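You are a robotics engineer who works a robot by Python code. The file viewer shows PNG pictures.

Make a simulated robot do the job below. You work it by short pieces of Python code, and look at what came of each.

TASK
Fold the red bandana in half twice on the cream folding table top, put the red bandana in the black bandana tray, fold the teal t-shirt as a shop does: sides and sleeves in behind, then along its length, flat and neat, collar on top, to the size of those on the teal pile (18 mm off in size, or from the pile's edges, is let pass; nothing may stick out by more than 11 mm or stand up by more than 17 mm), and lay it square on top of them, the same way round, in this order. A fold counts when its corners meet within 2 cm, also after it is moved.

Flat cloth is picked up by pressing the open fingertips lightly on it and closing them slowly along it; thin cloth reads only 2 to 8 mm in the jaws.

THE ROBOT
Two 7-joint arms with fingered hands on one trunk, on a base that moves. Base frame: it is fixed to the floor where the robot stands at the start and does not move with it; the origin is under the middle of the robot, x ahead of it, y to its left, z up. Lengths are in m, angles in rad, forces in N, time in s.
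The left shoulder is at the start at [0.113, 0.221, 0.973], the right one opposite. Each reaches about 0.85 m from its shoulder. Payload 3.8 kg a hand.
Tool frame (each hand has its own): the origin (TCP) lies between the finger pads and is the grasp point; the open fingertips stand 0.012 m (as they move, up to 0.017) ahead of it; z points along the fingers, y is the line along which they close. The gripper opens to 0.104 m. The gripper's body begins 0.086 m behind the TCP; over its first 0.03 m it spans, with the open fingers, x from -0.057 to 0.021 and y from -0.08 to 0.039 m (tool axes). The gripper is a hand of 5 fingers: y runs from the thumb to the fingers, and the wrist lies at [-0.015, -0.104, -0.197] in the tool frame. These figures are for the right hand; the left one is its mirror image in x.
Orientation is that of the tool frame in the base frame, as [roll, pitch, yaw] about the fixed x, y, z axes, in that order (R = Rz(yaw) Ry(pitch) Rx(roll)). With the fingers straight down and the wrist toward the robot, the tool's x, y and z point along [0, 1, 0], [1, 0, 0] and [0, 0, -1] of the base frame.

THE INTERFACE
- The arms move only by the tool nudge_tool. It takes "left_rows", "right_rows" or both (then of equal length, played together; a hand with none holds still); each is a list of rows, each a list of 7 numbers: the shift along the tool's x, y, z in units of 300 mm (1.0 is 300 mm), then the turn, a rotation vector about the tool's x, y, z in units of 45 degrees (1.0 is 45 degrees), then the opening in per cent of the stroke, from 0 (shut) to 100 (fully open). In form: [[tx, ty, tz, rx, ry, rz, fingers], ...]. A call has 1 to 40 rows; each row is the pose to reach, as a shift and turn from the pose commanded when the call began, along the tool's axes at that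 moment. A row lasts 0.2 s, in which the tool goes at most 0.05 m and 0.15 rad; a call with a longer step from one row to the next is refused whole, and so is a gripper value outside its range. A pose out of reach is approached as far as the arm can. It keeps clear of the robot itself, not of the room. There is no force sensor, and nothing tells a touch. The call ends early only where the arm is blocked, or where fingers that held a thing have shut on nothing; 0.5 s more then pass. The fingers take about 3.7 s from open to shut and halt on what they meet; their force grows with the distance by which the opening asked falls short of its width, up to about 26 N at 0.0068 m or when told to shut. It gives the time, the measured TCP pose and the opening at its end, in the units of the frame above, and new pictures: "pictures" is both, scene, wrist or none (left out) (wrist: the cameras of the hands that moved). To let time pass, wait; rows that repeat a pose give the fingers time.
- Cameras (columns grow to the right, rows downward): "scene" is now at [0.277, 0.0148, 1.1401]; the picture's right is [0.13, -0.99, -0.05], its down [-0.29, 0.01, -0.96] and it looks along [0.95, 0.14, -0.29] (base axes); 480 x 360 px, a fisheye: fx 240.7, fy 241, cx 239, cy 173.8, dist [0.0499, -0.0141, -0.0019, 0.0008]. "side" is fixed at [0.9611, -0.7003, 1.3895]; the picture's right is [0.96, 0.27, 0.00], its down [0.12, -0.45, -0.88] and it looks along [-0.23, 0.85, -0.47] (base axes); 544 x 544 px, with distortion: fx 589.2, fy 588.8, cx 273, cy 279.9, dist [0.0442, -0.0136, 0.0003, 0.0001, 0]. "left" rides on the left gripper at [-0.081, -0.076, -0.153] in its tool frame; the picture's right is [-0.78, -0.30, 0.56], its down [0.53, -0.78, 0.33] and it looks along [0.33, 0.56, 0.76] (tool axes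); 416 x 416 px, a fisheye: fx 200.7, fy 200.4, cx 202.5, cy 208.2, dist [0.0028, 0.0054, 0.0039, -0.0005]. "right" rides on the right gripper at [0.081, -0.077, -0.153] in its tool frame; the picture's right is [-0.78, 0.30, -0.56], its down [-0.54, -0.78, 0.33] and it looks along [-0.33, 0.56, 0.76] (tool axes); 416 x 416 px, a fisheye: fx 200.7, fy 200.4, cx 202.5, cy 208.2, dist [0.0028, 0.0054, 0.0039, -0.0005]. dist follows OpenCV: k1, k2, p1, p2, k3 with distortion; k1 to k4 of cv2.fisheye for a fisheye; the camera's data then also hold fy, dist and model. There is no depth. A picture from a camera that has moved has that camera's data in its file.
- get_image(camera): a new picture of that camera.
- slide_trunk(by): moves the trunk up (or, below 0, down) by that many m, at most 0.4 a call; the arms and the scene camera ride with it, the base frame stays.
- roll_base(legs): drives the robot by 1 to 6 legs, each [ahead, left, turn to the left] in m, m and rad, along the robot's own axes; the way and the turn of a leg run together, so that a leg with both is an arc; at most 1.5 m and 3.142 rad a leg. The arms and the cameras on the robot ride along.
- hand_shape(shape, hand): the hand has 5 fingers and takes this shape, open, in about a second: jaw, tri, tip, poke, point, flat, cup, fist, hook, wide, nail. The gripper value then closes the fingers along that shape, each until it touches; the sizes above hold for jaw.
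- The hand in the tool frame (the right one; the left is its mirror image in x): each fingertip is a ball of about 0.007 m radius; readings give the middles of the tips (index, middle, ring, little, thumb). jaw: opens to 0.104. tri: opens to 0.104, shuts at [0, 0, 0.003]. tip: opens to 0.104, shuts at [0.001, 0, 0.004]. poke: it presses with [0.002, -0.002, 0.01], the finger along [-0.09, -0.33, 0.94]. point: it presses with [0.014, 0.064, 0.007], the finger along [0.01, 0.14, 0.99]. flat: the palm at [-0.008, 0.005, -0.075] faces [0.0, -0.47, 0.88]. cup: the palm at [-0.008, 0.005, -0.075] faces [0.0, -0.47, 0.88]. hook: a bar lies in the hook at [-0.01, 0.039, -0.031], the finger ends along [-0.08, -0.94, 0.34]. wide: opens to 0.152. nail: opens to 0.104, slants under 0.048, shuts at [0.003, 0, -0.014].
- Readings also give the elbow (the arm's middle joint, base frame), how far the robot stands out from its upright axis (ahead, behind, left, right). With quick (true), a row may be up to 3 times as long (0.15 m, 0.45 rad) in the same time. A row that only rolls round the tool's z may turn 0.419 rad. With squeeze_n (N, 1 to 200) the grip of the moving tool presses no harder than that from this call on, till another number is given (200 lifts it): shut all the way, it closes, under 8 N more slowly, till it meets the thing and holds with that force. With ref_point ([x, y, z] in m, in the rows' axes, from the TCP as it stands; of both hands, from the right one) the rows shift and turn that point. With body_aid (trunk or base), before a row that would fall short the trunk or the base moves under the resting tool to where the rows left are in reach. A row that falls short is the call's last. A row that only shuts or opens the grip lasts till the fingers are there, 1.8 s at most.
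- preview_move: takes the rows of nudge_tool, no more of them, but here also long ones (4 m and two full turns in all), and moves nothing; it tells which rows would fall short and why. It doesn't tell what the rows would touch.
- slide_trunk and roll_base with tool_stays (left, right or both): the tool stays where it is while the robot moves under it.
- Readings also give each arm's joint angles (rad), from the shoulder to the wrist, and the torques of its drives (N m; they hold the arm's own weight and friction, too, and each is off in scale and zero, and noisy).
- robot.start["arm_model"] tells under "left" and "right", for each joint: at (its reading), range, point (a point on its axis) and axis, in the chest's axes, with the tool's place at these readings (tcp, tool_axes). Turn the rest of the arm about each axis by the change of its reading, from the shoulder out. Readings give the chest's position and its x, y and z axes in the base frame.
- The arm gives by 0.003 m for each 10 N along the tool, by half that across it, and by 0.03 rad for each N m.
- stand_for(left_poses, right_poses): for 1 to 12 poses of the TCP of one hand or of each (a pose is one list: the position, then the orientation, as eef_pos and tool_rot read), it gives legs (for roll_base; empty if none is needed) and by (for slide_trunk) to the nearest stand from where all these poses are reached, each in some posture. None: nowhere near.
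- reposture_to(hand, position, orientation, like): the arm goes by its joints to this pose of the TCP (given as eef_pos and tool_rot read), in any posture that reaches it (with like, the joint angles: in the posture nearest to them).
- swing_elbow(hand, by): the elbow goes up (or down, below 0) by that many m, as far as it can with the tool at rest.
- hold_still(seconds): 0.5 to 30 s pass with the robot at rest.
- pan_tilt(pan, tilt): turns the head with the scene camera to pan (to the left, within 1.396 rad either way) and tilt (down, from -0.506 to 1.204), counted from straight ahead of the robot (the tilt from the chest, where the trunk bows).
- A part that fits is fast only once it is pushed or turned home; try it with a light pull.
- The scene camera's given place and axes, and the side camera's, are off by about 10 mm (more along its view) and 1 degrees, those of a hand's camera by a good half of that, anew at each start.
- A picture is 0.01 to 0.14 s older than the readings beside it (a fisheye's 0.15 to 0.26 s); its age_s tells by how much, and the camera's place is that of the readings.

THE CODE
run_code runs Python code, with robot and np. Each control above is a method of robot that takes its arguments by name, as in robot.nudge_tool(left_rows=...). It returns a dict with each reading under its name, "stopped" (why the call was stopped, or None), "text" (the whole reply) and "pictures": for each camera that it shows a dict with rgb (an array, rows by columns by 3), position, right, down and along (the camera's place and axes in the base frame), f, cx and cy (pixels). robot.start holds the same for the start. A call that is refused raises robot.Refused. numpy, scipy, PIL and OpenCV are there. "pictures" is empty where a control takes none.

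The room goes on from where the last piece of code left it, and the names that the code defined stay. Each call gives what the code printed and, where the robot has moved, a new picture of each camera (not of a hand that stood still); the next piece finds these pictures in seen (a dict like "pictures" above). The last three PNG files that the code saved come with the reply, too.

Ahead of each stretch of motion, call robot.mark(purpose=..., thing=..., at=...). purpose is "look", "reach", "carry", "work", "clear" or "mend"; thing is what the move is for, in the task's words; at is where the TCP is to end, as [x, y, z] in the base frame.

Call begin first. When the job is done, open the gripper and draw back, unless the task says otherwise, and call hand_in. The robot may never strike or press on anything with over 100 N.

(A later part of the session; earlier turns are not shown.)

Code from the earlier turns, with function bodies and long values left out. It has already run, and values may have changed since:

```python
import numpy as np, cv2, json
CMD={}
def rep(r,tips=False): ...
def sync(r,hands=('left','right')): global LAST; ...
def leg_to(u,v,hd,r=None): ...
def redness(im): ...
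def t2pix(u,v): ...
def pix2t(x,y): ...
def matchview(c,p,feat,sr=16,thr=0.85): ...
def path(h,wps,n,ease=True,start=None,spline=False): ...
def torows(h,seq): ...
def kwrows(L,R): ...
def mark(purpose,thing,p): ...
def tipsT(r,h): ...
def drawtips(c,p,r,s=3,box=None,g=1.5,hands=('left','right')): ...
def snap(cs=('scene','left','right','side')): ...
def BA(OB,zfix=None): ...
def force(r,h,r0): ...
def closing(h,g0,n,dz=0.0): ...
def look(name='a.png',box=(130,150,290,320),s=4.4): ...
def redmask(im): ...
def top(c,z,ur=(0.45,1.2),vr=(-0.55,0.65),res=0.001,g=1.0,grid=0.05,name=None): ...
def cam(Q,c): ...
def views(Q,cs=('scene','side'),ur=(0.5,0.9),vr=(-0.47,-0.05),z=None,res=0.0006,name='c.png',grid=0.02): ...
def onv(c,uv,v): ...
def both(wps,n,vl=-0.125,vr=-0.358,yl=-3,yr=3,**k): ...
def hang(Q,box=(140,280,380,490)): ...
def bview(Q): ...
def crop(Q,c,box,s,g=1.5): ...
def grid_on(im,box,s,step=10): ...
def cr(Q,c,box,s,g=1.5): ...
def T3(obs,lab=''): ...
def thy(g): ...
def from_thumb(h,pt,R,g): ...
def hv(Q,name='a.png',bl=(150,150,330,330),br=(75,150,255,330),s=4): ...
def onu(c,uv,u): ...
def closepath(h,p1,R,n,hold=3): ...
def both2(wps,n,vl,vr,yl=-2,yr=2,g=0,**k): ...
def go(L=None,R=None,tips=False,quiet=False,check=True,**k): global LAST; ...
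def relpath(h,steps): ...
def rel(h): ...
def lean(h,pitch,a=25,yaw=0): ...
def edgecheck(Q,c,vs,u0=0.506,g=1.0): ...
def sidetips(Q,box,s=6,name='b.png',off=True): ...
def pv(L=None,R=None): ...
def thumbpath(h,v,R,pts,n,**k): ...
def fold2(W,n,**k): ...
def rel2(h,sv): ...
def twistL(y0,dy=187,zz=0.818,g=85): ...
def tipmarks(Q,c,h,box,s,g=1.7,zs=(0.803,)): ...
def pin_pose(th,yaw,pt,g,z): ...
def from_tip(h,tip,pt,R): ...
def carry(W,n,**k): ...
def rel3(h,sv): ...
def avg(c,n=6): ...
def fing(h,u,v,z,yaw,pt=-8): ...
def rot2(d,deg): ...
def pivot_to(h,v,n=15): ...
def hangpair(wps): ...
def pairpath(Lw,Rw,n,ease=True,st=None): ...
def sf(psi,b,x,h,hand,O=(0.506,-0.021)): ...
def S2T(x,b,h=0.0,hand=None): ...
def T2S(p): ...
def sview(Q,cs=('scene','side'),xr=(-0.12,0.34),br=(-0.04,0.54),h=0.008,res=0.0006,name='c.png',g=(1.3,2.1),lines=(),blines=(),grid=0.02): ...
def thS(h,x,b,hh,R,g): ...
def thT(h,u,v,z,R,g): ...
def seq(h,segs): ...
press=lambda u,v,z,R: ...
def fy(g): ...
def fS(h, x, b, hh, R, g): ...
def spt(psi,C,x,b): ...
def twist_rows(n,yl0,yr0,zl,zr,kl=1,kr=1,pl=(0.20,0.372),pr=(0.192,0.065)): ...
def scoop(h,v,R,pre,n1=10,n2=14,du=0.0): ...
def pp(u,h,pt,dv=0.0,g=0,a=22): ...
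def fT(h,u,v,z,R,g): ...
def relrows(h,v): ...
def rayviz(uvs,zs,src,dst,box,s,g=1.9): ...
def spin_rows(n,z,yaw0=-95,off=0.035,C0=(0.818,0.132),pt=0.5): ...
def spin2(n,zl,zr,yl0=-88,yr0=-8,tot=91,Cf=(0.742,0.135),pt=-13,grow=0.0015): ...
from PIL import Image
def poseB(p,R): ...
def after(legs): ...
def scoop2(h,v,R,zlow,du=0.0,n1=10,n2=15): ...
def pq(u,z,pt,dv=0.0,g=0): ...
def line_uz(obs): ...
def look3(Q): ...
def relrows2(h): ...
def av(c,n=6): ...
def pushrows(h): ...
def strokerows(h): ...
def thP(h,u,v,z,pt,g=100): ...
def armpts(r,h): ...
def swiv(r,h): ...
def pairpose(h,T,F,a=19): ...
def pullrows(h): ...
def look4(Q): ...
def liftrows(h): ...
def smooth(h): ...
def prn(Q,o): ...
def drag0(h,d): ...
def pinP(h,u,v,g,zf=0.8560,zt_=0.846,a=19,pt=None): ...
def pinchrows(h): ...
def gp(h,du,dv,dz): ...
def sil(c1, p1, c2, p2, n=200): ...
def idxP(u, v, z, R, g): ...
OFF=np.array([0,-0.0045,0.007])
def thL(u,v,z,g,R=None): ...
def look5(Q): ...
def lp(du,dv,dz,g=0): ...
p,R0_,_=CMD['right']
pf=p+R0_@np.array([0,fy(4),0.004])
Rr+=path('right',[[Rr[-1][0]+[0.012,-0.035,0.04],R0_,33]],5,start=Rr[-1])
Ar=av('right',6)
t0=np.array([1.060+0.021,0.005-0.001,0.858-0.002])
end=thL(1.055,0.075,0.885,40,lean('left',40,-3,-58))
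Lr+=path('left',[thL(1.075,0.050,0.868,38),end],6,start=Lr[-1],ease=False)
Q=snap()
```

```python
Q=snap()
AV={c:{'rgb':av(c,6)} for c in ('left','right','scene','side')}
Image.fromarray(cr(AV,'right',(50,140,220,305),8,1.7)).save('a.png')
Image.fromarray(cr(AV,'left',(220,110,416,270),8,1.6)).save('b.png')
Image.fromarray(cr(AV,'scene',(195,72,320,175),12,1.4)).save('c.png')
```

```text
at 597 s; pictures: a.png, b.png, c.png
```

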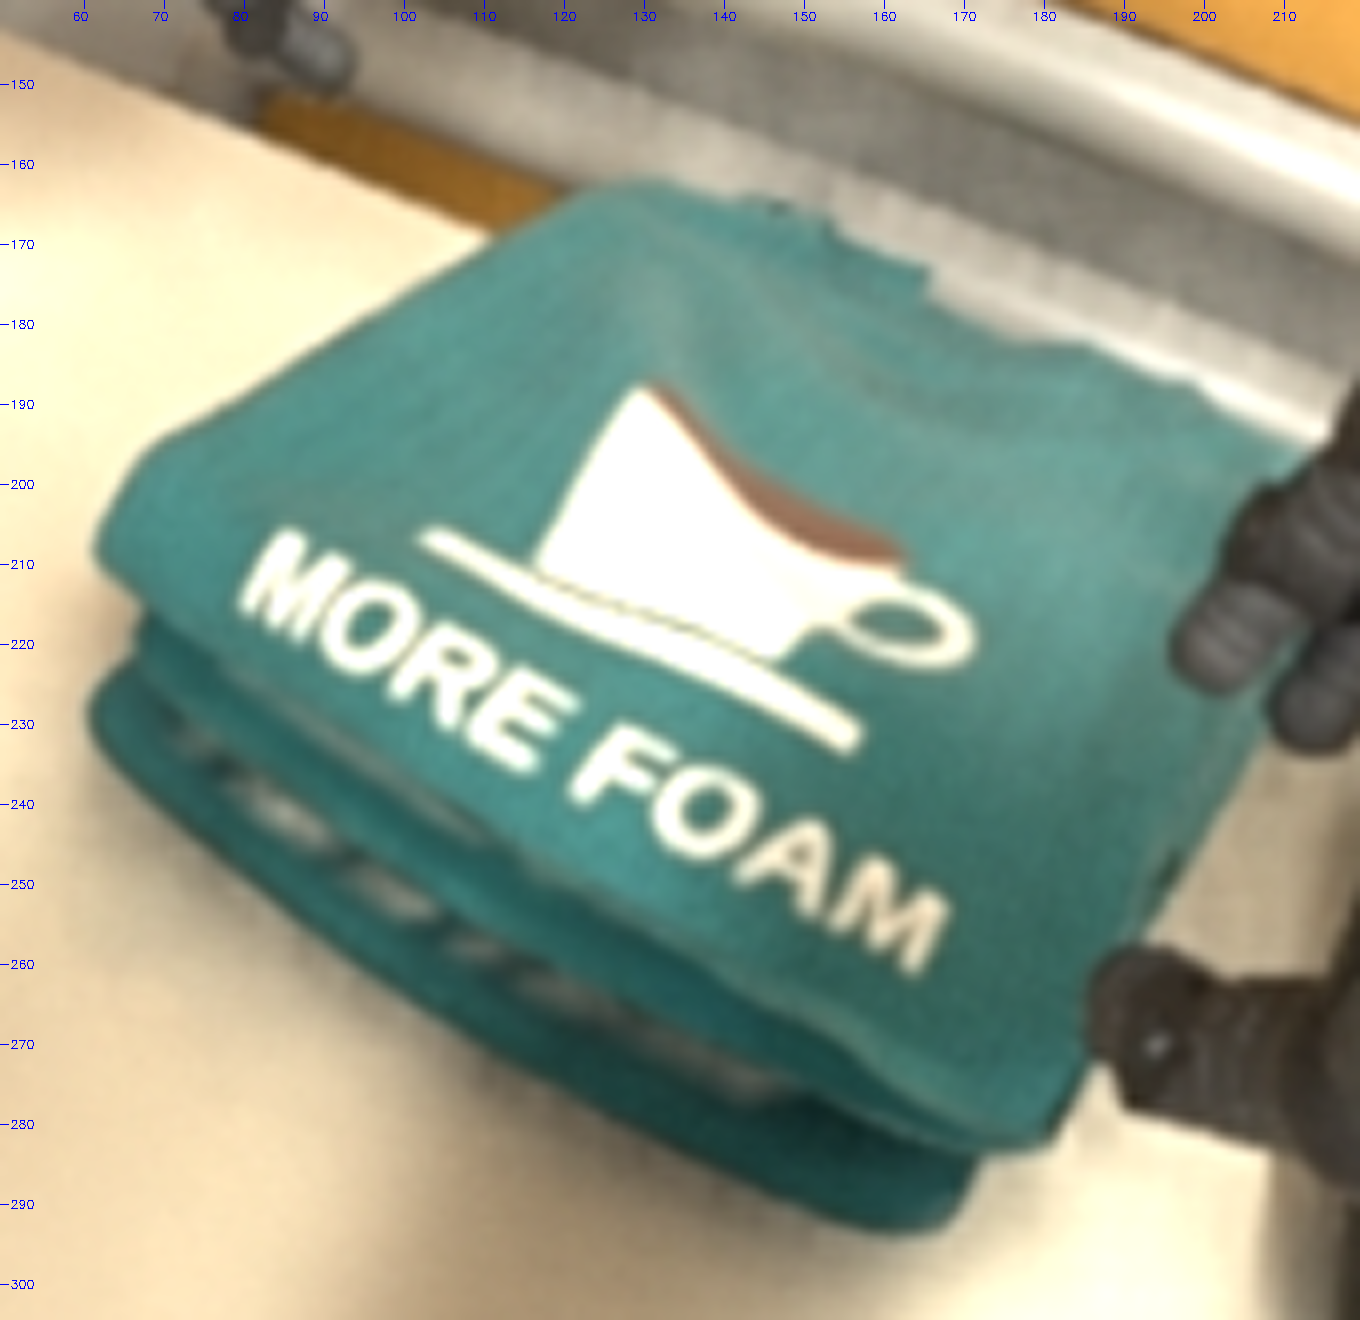

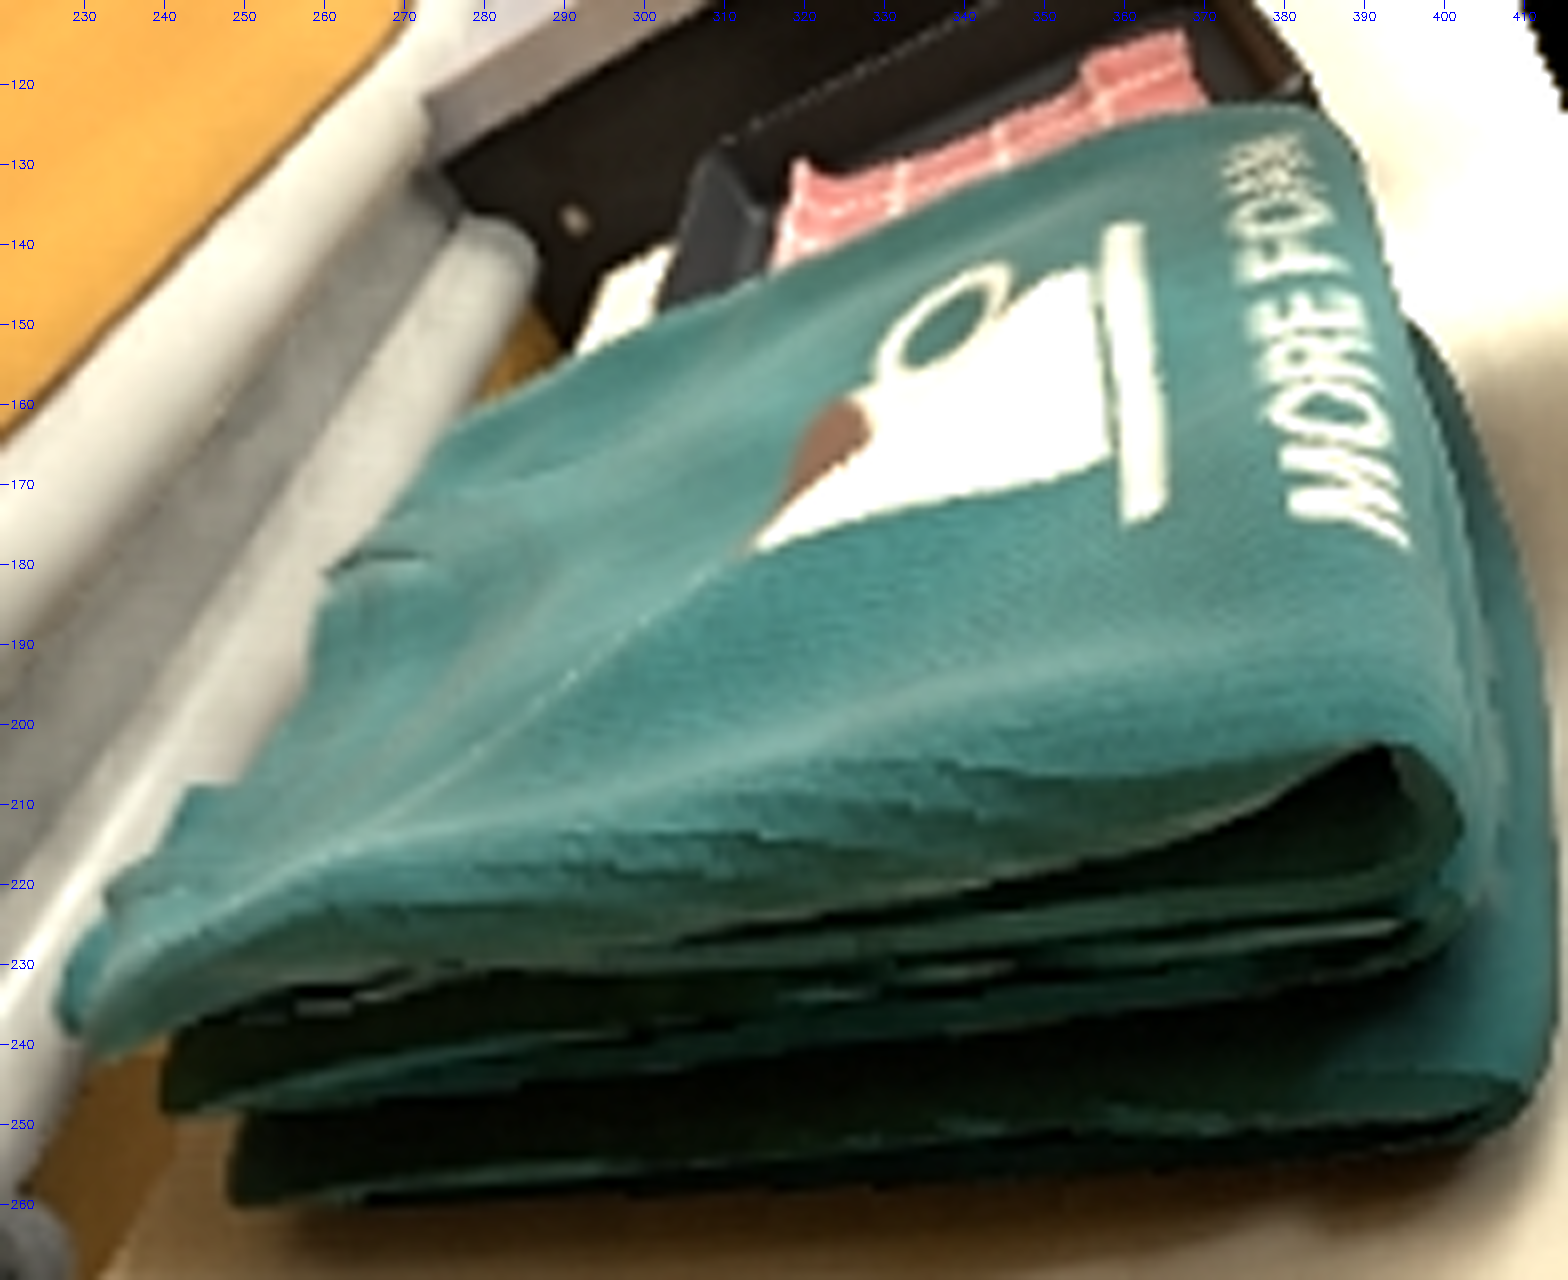

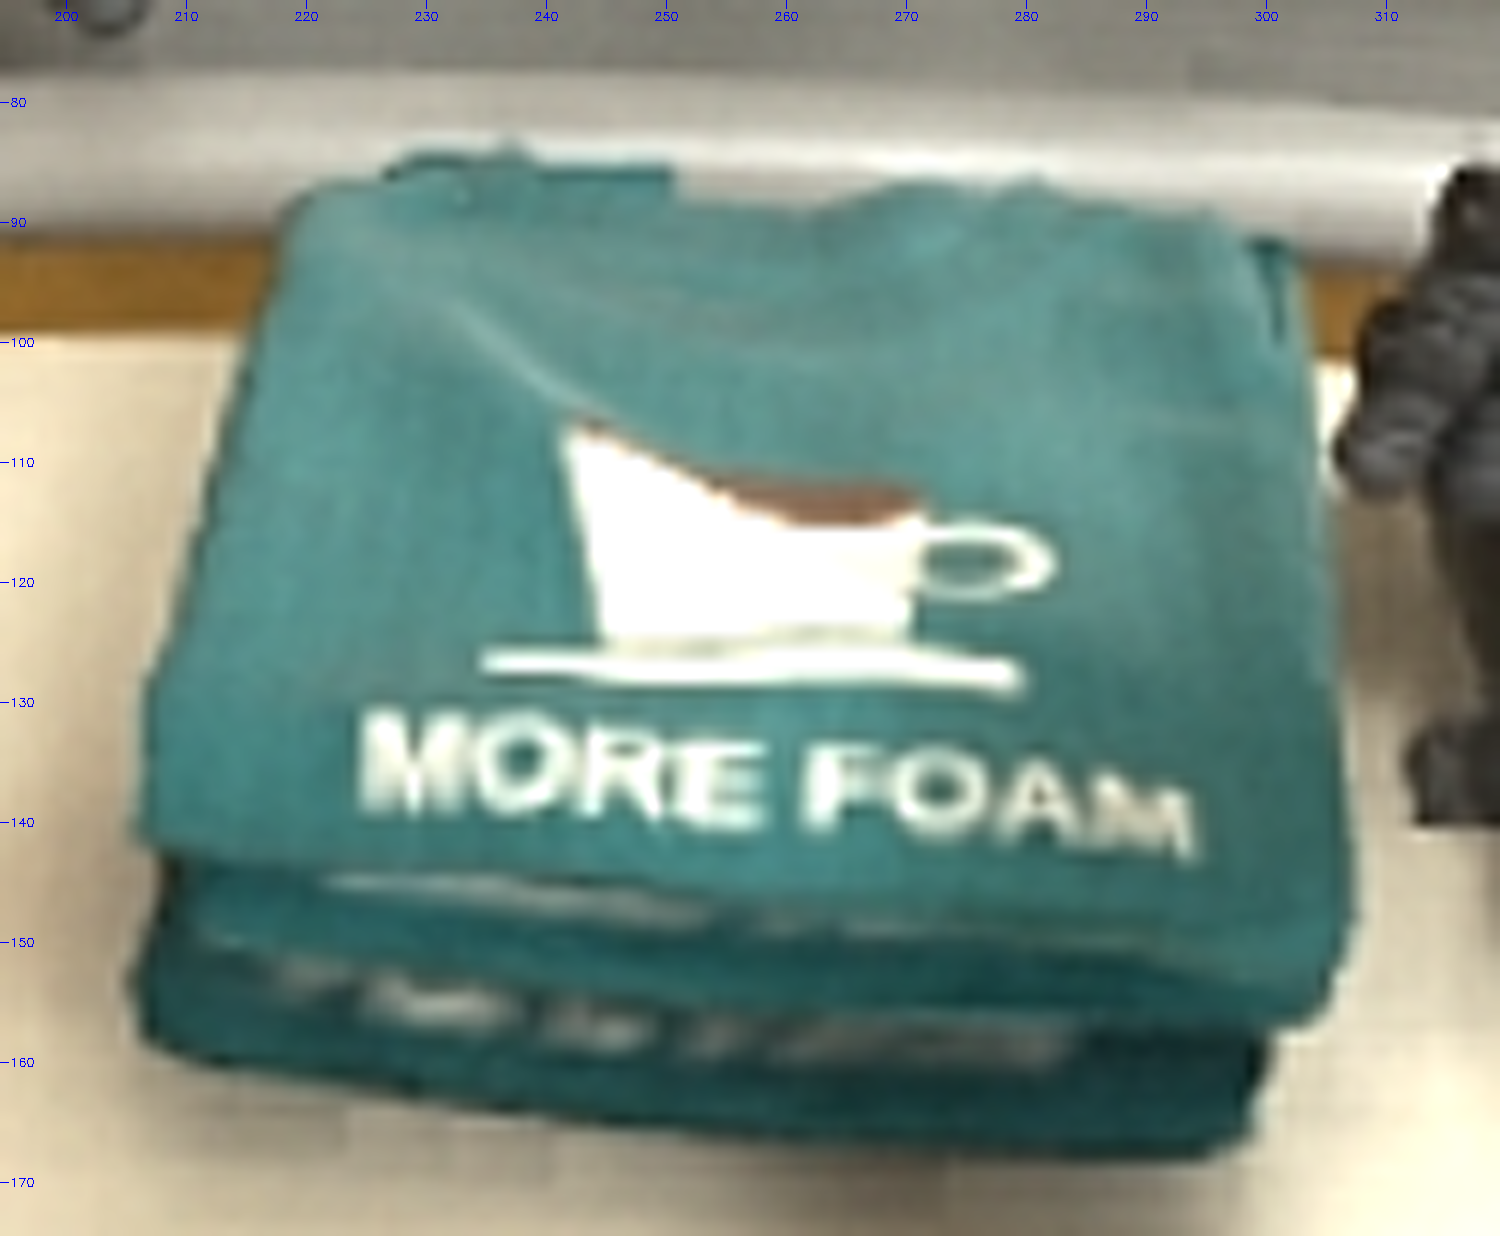

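```python
o=prn(Q,dict(cupL=dict(s=(241.7,106.8),d=(412,299.5),l=(312.5,179),r=(130,187.3)),cupR=dict(s=(271.5,114),d=(420,323),l=(327,158.5),r=(162.5,210)),
 cupbotL=dict(s=(244.7,125),l=(358,166.5),r=(116.5,210)),cupbotR=dict(s=(270,124.3),l=(355,143),r=(147,222)),
 saucL=dict(s=(234.7,126.7),l=(362.5,174),r=(102.7,206.5)),saucR=dict(s=(279.5,128),l=(360,137.5),r=(156.3,232.3)),
 Mtl=dict(s=(224.7,131),l=(380.7,174.5),r=(84.5,205.7)),Mbl=dict(s=(224.7,139),l=(395.5,178),r=(79.5,215.5)),
 O2=dict(s=(272.8,137.5),r=(138,241),d=(366,321)),Mbr=dict(s=(294,142.7),r=(164,261),d=(364.7,336.5)),
 tipL=dict(s=(237,83.5),d=(491,302),l=(233,222),r=(153,167)),tipR=dict(s=(281,86.5),d=(512.5,337.7),r=(198,187.5)),A=dict(s=(250.5,85.3),d=(496,313),l=(243.5,207.7),r=(165.3,172.7)),
 shL=dict(s=(218,90),l=(230,241.5)),hemR=dict(s=(302.5,92),d=(510.5,362)),spR=dict(s=(304,156),r=(179,283),d=(362,353)),spL=dict(s=(206,139),r=(61.5,207),l=(402,212))))
cl=cam(Q,'left'); cs=cam(Q,'scene'); cd=cam(Q,'side'); crr=cam(Q,'right')
print('left rim top (right cam vs side cam)'); sil(crr,[(68,195),(80,188.5),(95,179),(110,169.5),(123,163),(131,162)],cd,[(355,288),(390,286),(420,285),(445,284.5),(460,286.5),(470,290),(480,296.5)])
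print('ridge crest (left vs scene)'); sil(cl,[(312,179),(300,187),(290,195),(280,203),(270,210)],cs,[(244,106),(240,104),(236,100.5),(232,97),(226,93),(222,90)])
print('left lower rim'); sil(cl,[(232,241),(260,232),(300,227),(340,220),(370,212),(390,202.5)],cs,[(218,90),(215,100),(212,112),(209,123),(206.5,129),(206,140)])
```

```text
cupL [ 0.995  -0.056   0.8747] [array([ 1. , -1.1]), array([1.2, 0.3]), array([2.1, 0.4]), array([-1.9, -0.2])]
cupR [ 0.9897 -0.1184  0.8638] [array([ 1.2, -1.9]), array([-1.5,  1.2]), array([-0.3,  1.2]), array([-1.4, -0. ])]
cupbotL [ 0.9439 -0.0634  0.8644] [array([ 1.6, -1.1]), array([1.1, 1.8]), array([-1.5, -0.4])]
cupbotR [ 0.9411 -0.111   0.8699] [array([ 1.3, -1.4]), array([1.7, 1.7]), array([-1.1, -0.4])]
saucL [ 0.9389 -0.0443  0.8644] [array([ 1.5, -1.4]), array([2.2, 2.6]), array([-1. , -0.6])]
saucR [ 0.9333 -0.1284  0.867 ] [array([ 1.2, -1.3]), array([1.6, 1.5]), array([-0.8, -0.5])]
Mtl [ 0.9199 -0.0265  0.868 ] [array([ 1.5, -1.4]), array([2.7, 3. ]), array([-0.7, -0.8])]
Mbl [ 0.9076 -0.0273  0.8593] [array([ 1.7, -1.6]), array([2.5, 3. ]), array([-1. , -0.5])]
O2 [ 0.9034 -0.113   0.8665] [array([ 1.2, -1.1]), array([-2.6, -0. ]), array([0.2, 0.8])]
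Mbr [ 0.8952 -0.1509  0.8617] [array([ 1. , -0.8]), array([-2.1,  0.3]), array([0.2, 0.4])]
tipL [ 1.1389 -0.0434  0.8594] [array([ 1.1, -1. ]), array([0.5, 0.6]), array([0.7, 0.3]), array([-1.8, -0.3])]
tipR [ 1.132  -0.1553  0.8577] [array([ 0.7, -1.1]), array([-0.2,  0.7]), array([-1.2,  0.4])]
A [ 1.1351 -0.077   0.8582] [array([ 0.7, -1.6]), array([ 0.3, -0. ]), array([1.1, 0.7]), array([-1.2,  0.6])]
shL [1.1078 0.0055 0.8589] [array([ 0.1, -1.9]), array([2.9, 2.2])]
hemR [ 1.1105 -0.2076  0.8509] [array([0.2, 0.5]), array([ 0.5, -0.8])]
spR [ 0.8868 -0.1738  0.8428] [array([ 2.1, -2.8]), array([-4.9,  0.2]), array([-0.8,  1.9])]
spL [0.9108 0.0085 0.8541] [array([ 1.4, -0.5]), array([-0.9, -0.7]), array([0.9, 2.1])]
left rim top (right cam vs side cam)
(68, 195) [0.9249 0.0065 0.8665] 0.1
(80, 188.5) [ 9.437e-01 -8.000e-04  8.715e-01] 0.1
(95, 179) [ 0.9788 -0.0033  0.874 ] 0.1
(110, 169.5) [ 1.0242 -0.0034  0.875 ] 0.2
(123, 163) [ 1.0609 -0.0091  0.8785] 0.0
(131, 162) [ 1.0587 -0.0255  0.8875] 0.1
ridge crest (left vs scene)
(312, 179) [ 0.9948 -0.0498  0.8795] 0.0
(300, 187) [ 1.0085 -0.0411  0.88  ] 0.0
(290, 195) [ 1.0216 -0.0353  0.878 ] 0.0
(280, 203) [ 1.0348 -0.0289  0.876 ] 0.1
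(270, 210) [ 1.0455 -0.0202  0.8765] 0.1
left lower rim
(232, 241) [1.1065 0.0047 0.863 ] 3.2
(260, 232) [1.0552 0.0042 0.868 ] 0.2
(300, 227) [1.0051 0.0062 0.865 ] 0.1
(340, 220) [0.9643 0.0081 0.864 ] 0.0
(370, 212) [0.9367 0.0094 0.8655] 0.1
(390, 202.5) [0.9189 0.0098 0.8695] 0.0
at 597 s; pictures: none, as the robot has not moved
```

```python
Rf=lean('left',30,0,-50)
cf=np.array([0.018,0.07,-0.035])
def flatP(u,v,z,R=None): 
    R=Rf if R is None else R
    return [np.array([u,v,z])+OFF-R@cf,R,100]
hv_=flatP(1.025,-0.032,0.972); hv_[2]=60
print(hv_[0])
mark('work','teal t-shirt',hv_[0])
r=go(path('left',[hv_],6),None)
r=robot.hand_shape(shape='flat',hand='left'); LAST=r; print(r['text'][:700])
CMD['left'][2]=100
print(np.array(r['left_fingertips'])); print((tipsT(r,'left')-OFF).round(4))
Q=snap()
Image.fromarray(cr(Q,'side',(300,160,544,380),5,2.4)).save('a.png')
Image.fromarray(cr(Q,'scene',(110,10,330,175),6,1.4)).save('b.png')
```

```text
[ 0.98349306 -0.01503698  0.91368911]
t 598.8 stopped None base [ 0.337 -0.069  0.189] chest [ 0.395 -0.069  1.025]
  left [ 0.9829 -0.0153  0.915 ] [-50.1  29.9   0.2] dev [-0.6 -0.3  1.3] gap 0.0613 elb [0.63 0.33 1.15] q [ 2.59  0.69 -2.42  1.76  0.45  0.13  1.56]
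  right [ 0.8923 -0.1799  0.9129] [-0.  27.8 18.9] dev [-1.   0.4  0.2] gap 0.0331 elb [ 0.56 -0.55  1.07] q [ 2.37  1.17 -2.03  2.4   0.52 -0.9   1.74]
time_s: 599.7
left_eef_pos: [0.9445, 0.2726, 0.915]
left_tool_rot: [2.62, -0.001, 0.994]
left_finger_gap: 0.0
left_shape: flat
left_fingertips: [[-0.0106, 0.0955, -0.0221], [0.0104, 0.1024, -0.0146], [0.0332, 0.0955, -0.0222], [0.0538, 0.0724, -0.0339], [-0.0469, 0.052, -0.0446]]
left_joint angles: [2.587, 0.693, -2.423, 1.759, 0.447, 0.131, 1.555]
left_joint torques: [10.75, -2.31, 6.64, -2.89, 0.23, 0.02, -0.01]
left_elbow: [0.5041, 0.4941, 1.1492]
right_eef_pos: [0.9058, 0.0888, 0.913]
right_tool_rot: [2.631, -0.29, 2.026]
right_finger_gap: 0.0331
right_shape: jaw
right_fingertips: [[0.006, 0.0241, 0.004], [-0.0109, 0.0239, 0.0036], [-0.0277, 0.0241, 0.0002], [-0.0431, 0.0269, -0.0118], [
[[-0.0106  0.0955 -0.0221]
 [ 0.0104  0.1024 -0.0146]
 [ 0.0332  0.0955 -0.0222]
 [ 0.0538  0.0724 -0.0339]
 [-0.0469  0.052  -0.0446]]
[[ 1.0209 -0.0728  0.9747]
 [ 1.0432 -0.0668  0.9717]
 [ 1.0544 -0.0447  0.9749]
 [ 1.0536 -0.0116  0.9735]
 [ 0.9616 -0.0586  0.9725]]
at 600 s; pictures: scene, left, side, a.png, b.png
```

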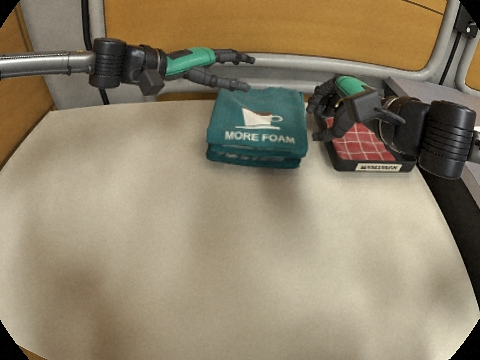

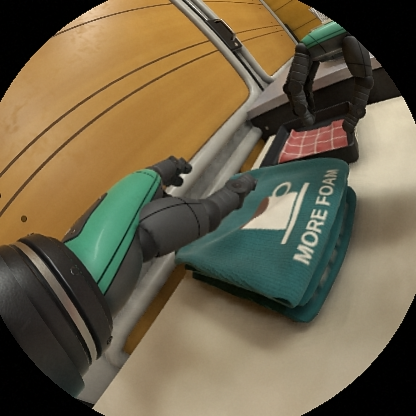

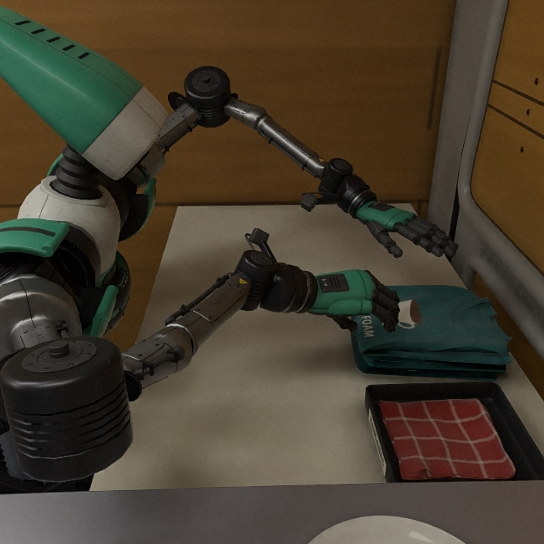

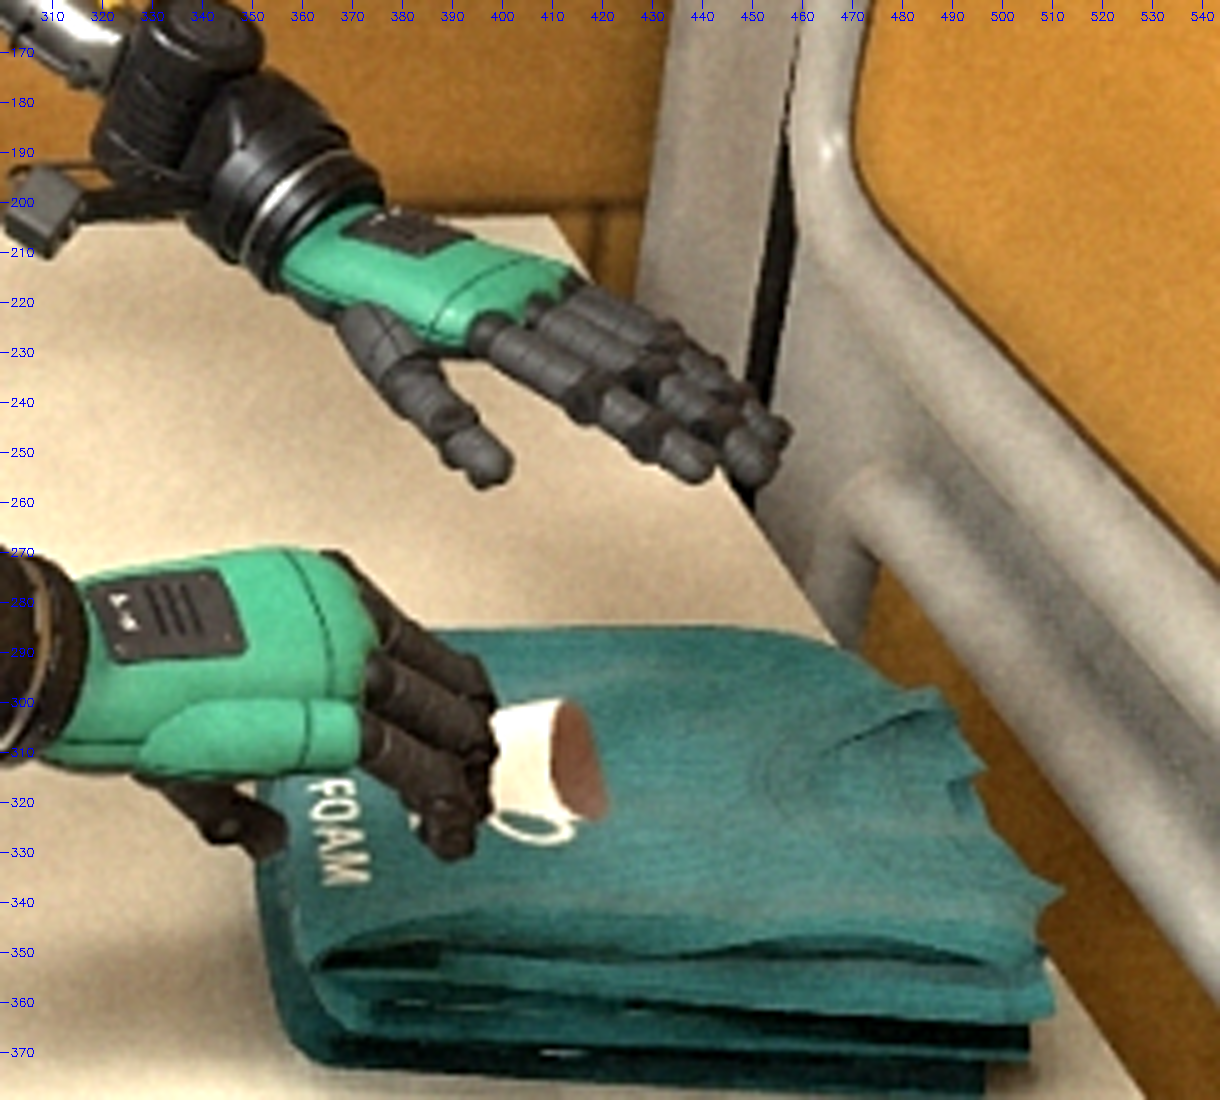

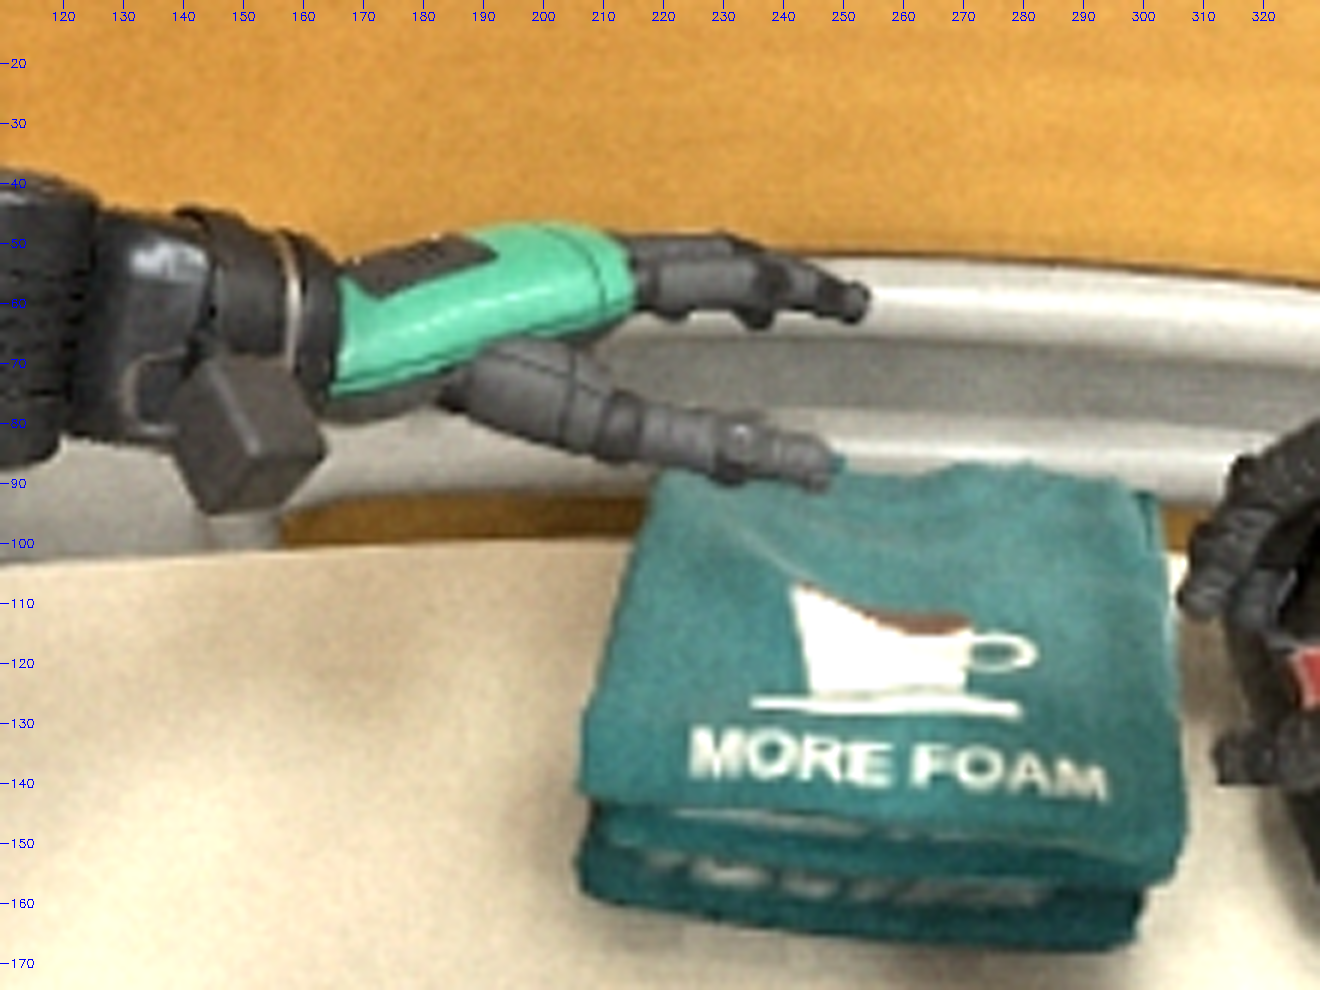

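```python
U,V=1.027,-0.034
Lr=[flatP(U,V,z) for z in (0.962,0.942,0.918,0.898,0.884,0.875,0.868,0.863,0.860,0.860)]
mark('work','teal t-shirt',Lr[-1][0])
r=go(Lr,None)
print((tipsT(r,'left')-OFF).round(4))
Qp=snap(('scene','side'))
Lr=[flatP(U,V,z) for z in (0.864,0.872,0.885,0.902,0.920,0.932)]
mark('clear','teal t-shirt',Lr[-1][0])
r=go(Lr,None,quiet=True)
Q=snap()
Image.fromarray(np.hstack([cr(Qp,'side',(334,230,544,400),4,2.8),cr(Q,'side',(334,230,544,400),4,2.8)])).save('a.png')
Image.fromarray(np.hstack([cr(Qp,'scene',(190,60,320,175),7,1.5),cr(Q,'scene',(190,60,320,175),7,1.5)])).save('b.png')
Image.fromarray(cr(Q,'right',(50,140,220,305),7,1.7)).save('c.png')
```

```text
t 602.3 stopped None base [ 0.337 -0.069  0.189] chest [ 0.395 -0.069  1.025]
  left [ 0.9851 -0.0172  0.8028] [-49.9  30.    0.1] dev [-0.4 -0.1  1.1] gap 0.0 elb [0.65 0.34 1.05] q [ 2.12  0.79 -2.13  1.71  0.34  0.02  1.33]
  right [ 0.8921 -0.1799  0.913 ] [-0.  27.9 18.9] dev [-1.2  0.4  0.3] gap 0.0331 elb [ 0.56 -0.55  1.07] q [ 2.37  1.17 -2.03  2.4   0.52 -0.9   1.74]
[[ 1.0223 -0.0749  0.8639]
 [ 1.046  -0.0679  0.8658]
 [ 1.057  -0.0472  0.8658]
 [ 1.0577 -0.013   0.865 ]
 [ 0.9702 -0.059   0.8653]]
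at 604 s; pictures: scene, left, side, a.png, b.png, c.png
```

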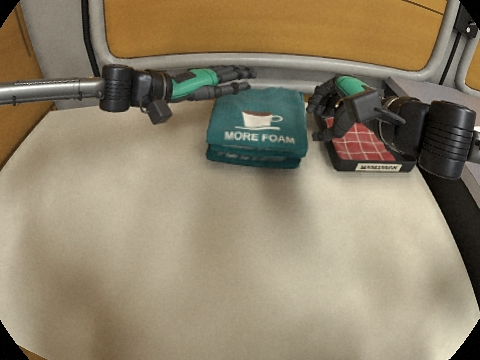

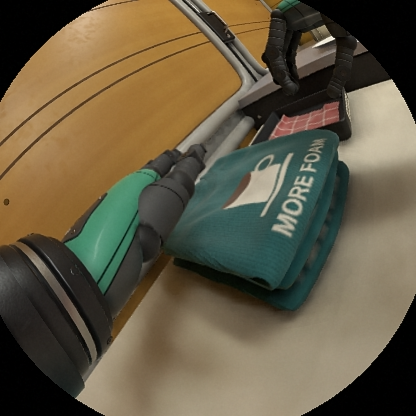

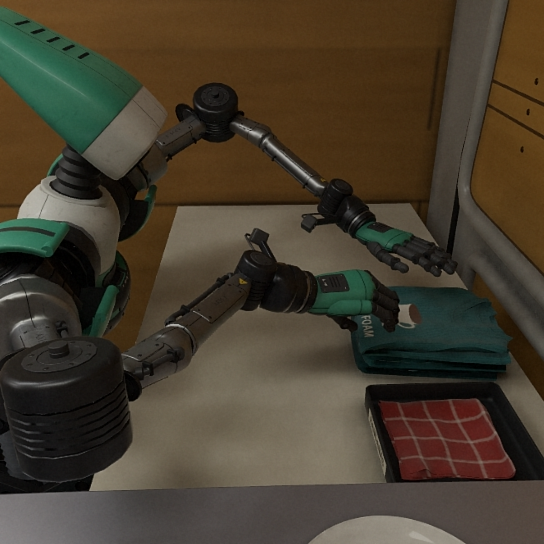

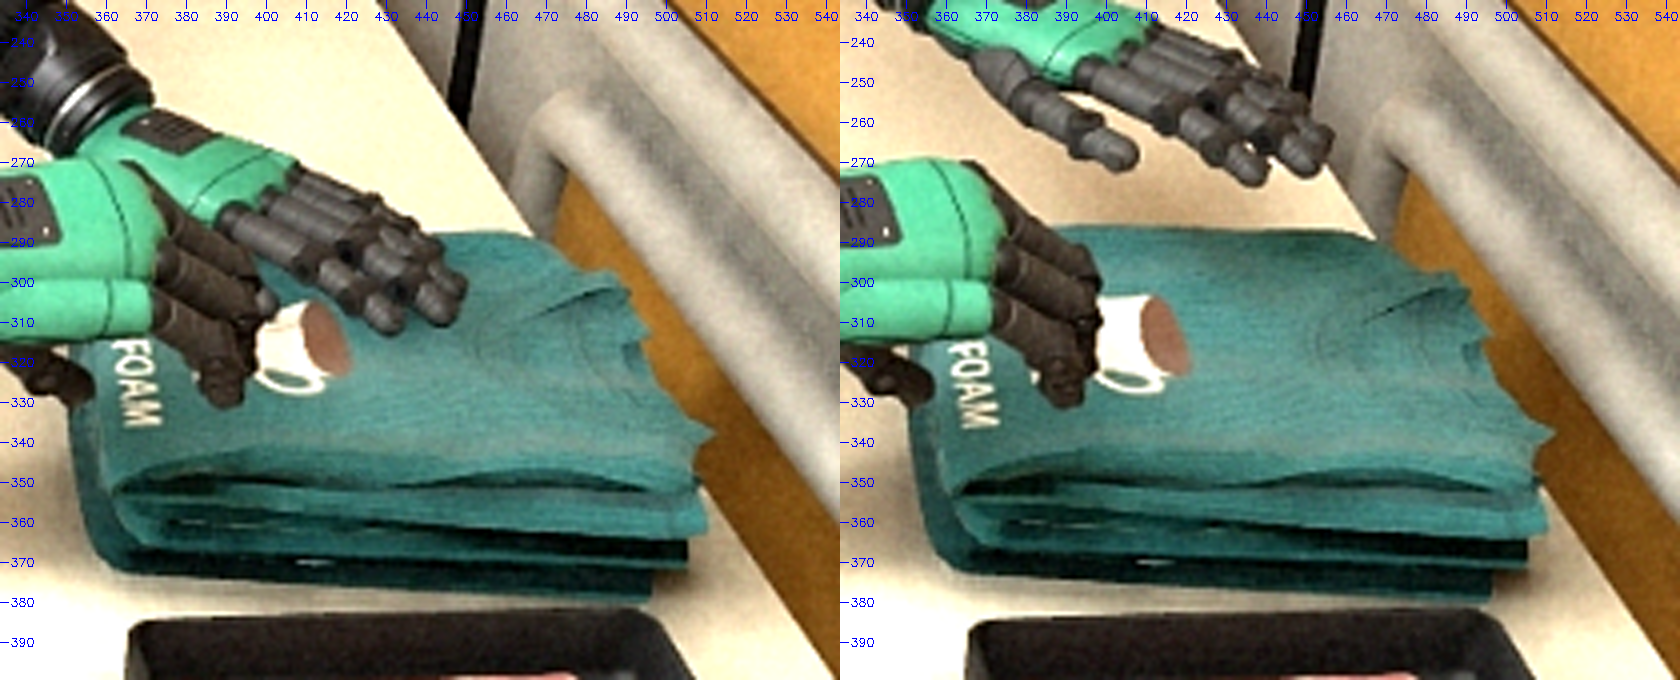

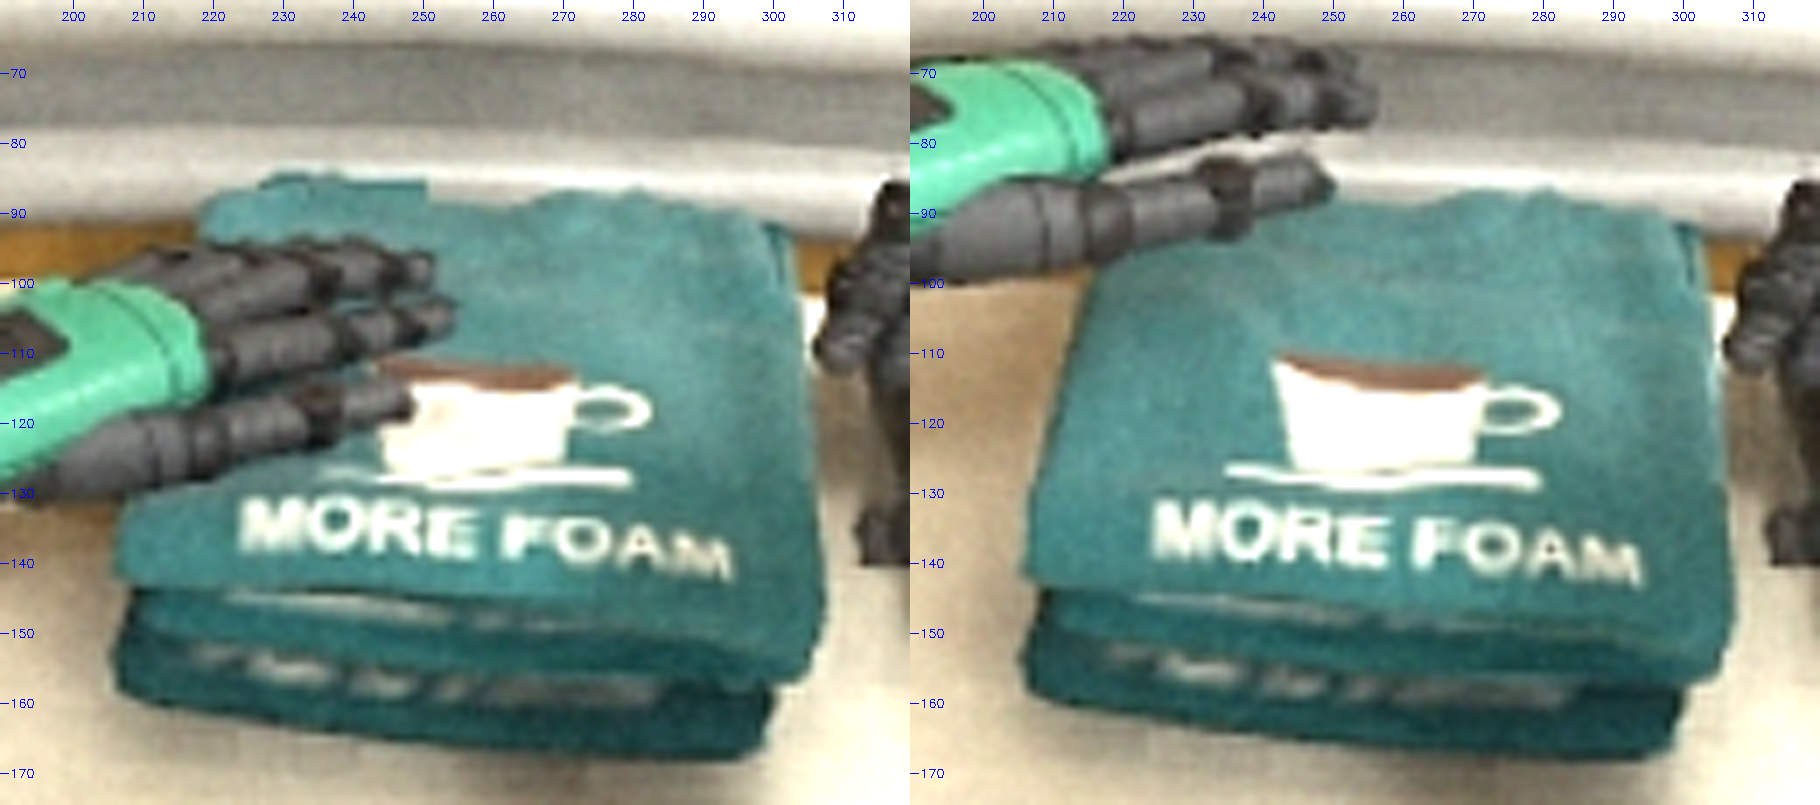

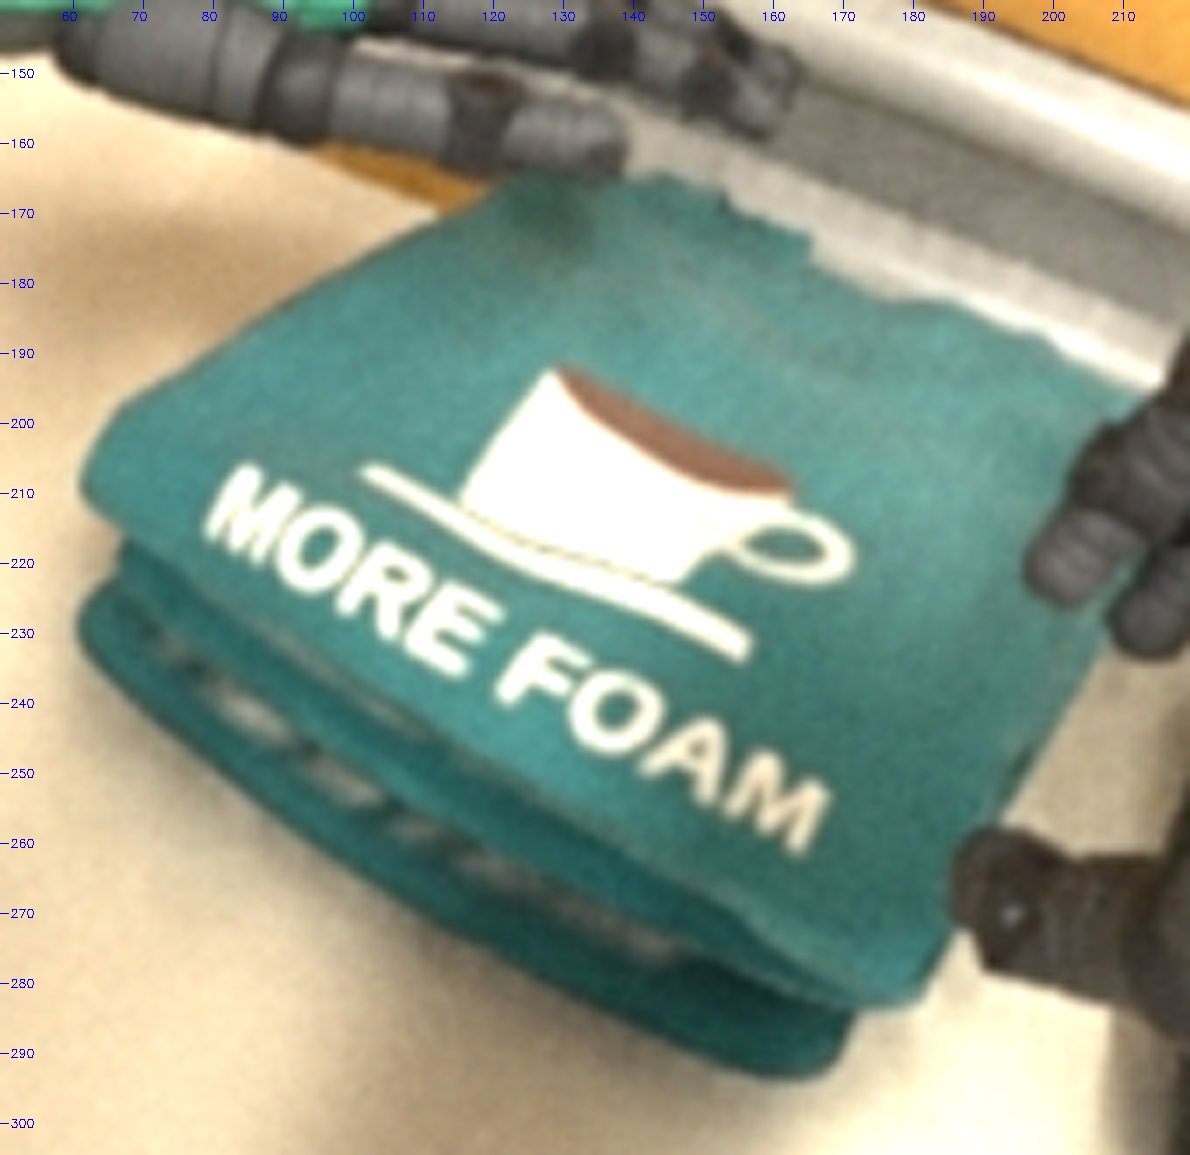

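```python
AV={c:{'rgb':av(c,6)} for c in ('left','right','scene','side')}
Image.fromarray(cr(AV,'side',(340,270,530,390),8,2.6)).save('a.png')
Image.fromarray(cr(AV,'left',(150,115,370,320),6,1.6)).save('b.png')
Image.fromarray(cr(AV,'scene',(195,72,320,175),12,1.4)).save('c.png')
```

```text
at 604 s; pictures: a.png, b.png, c.png
```

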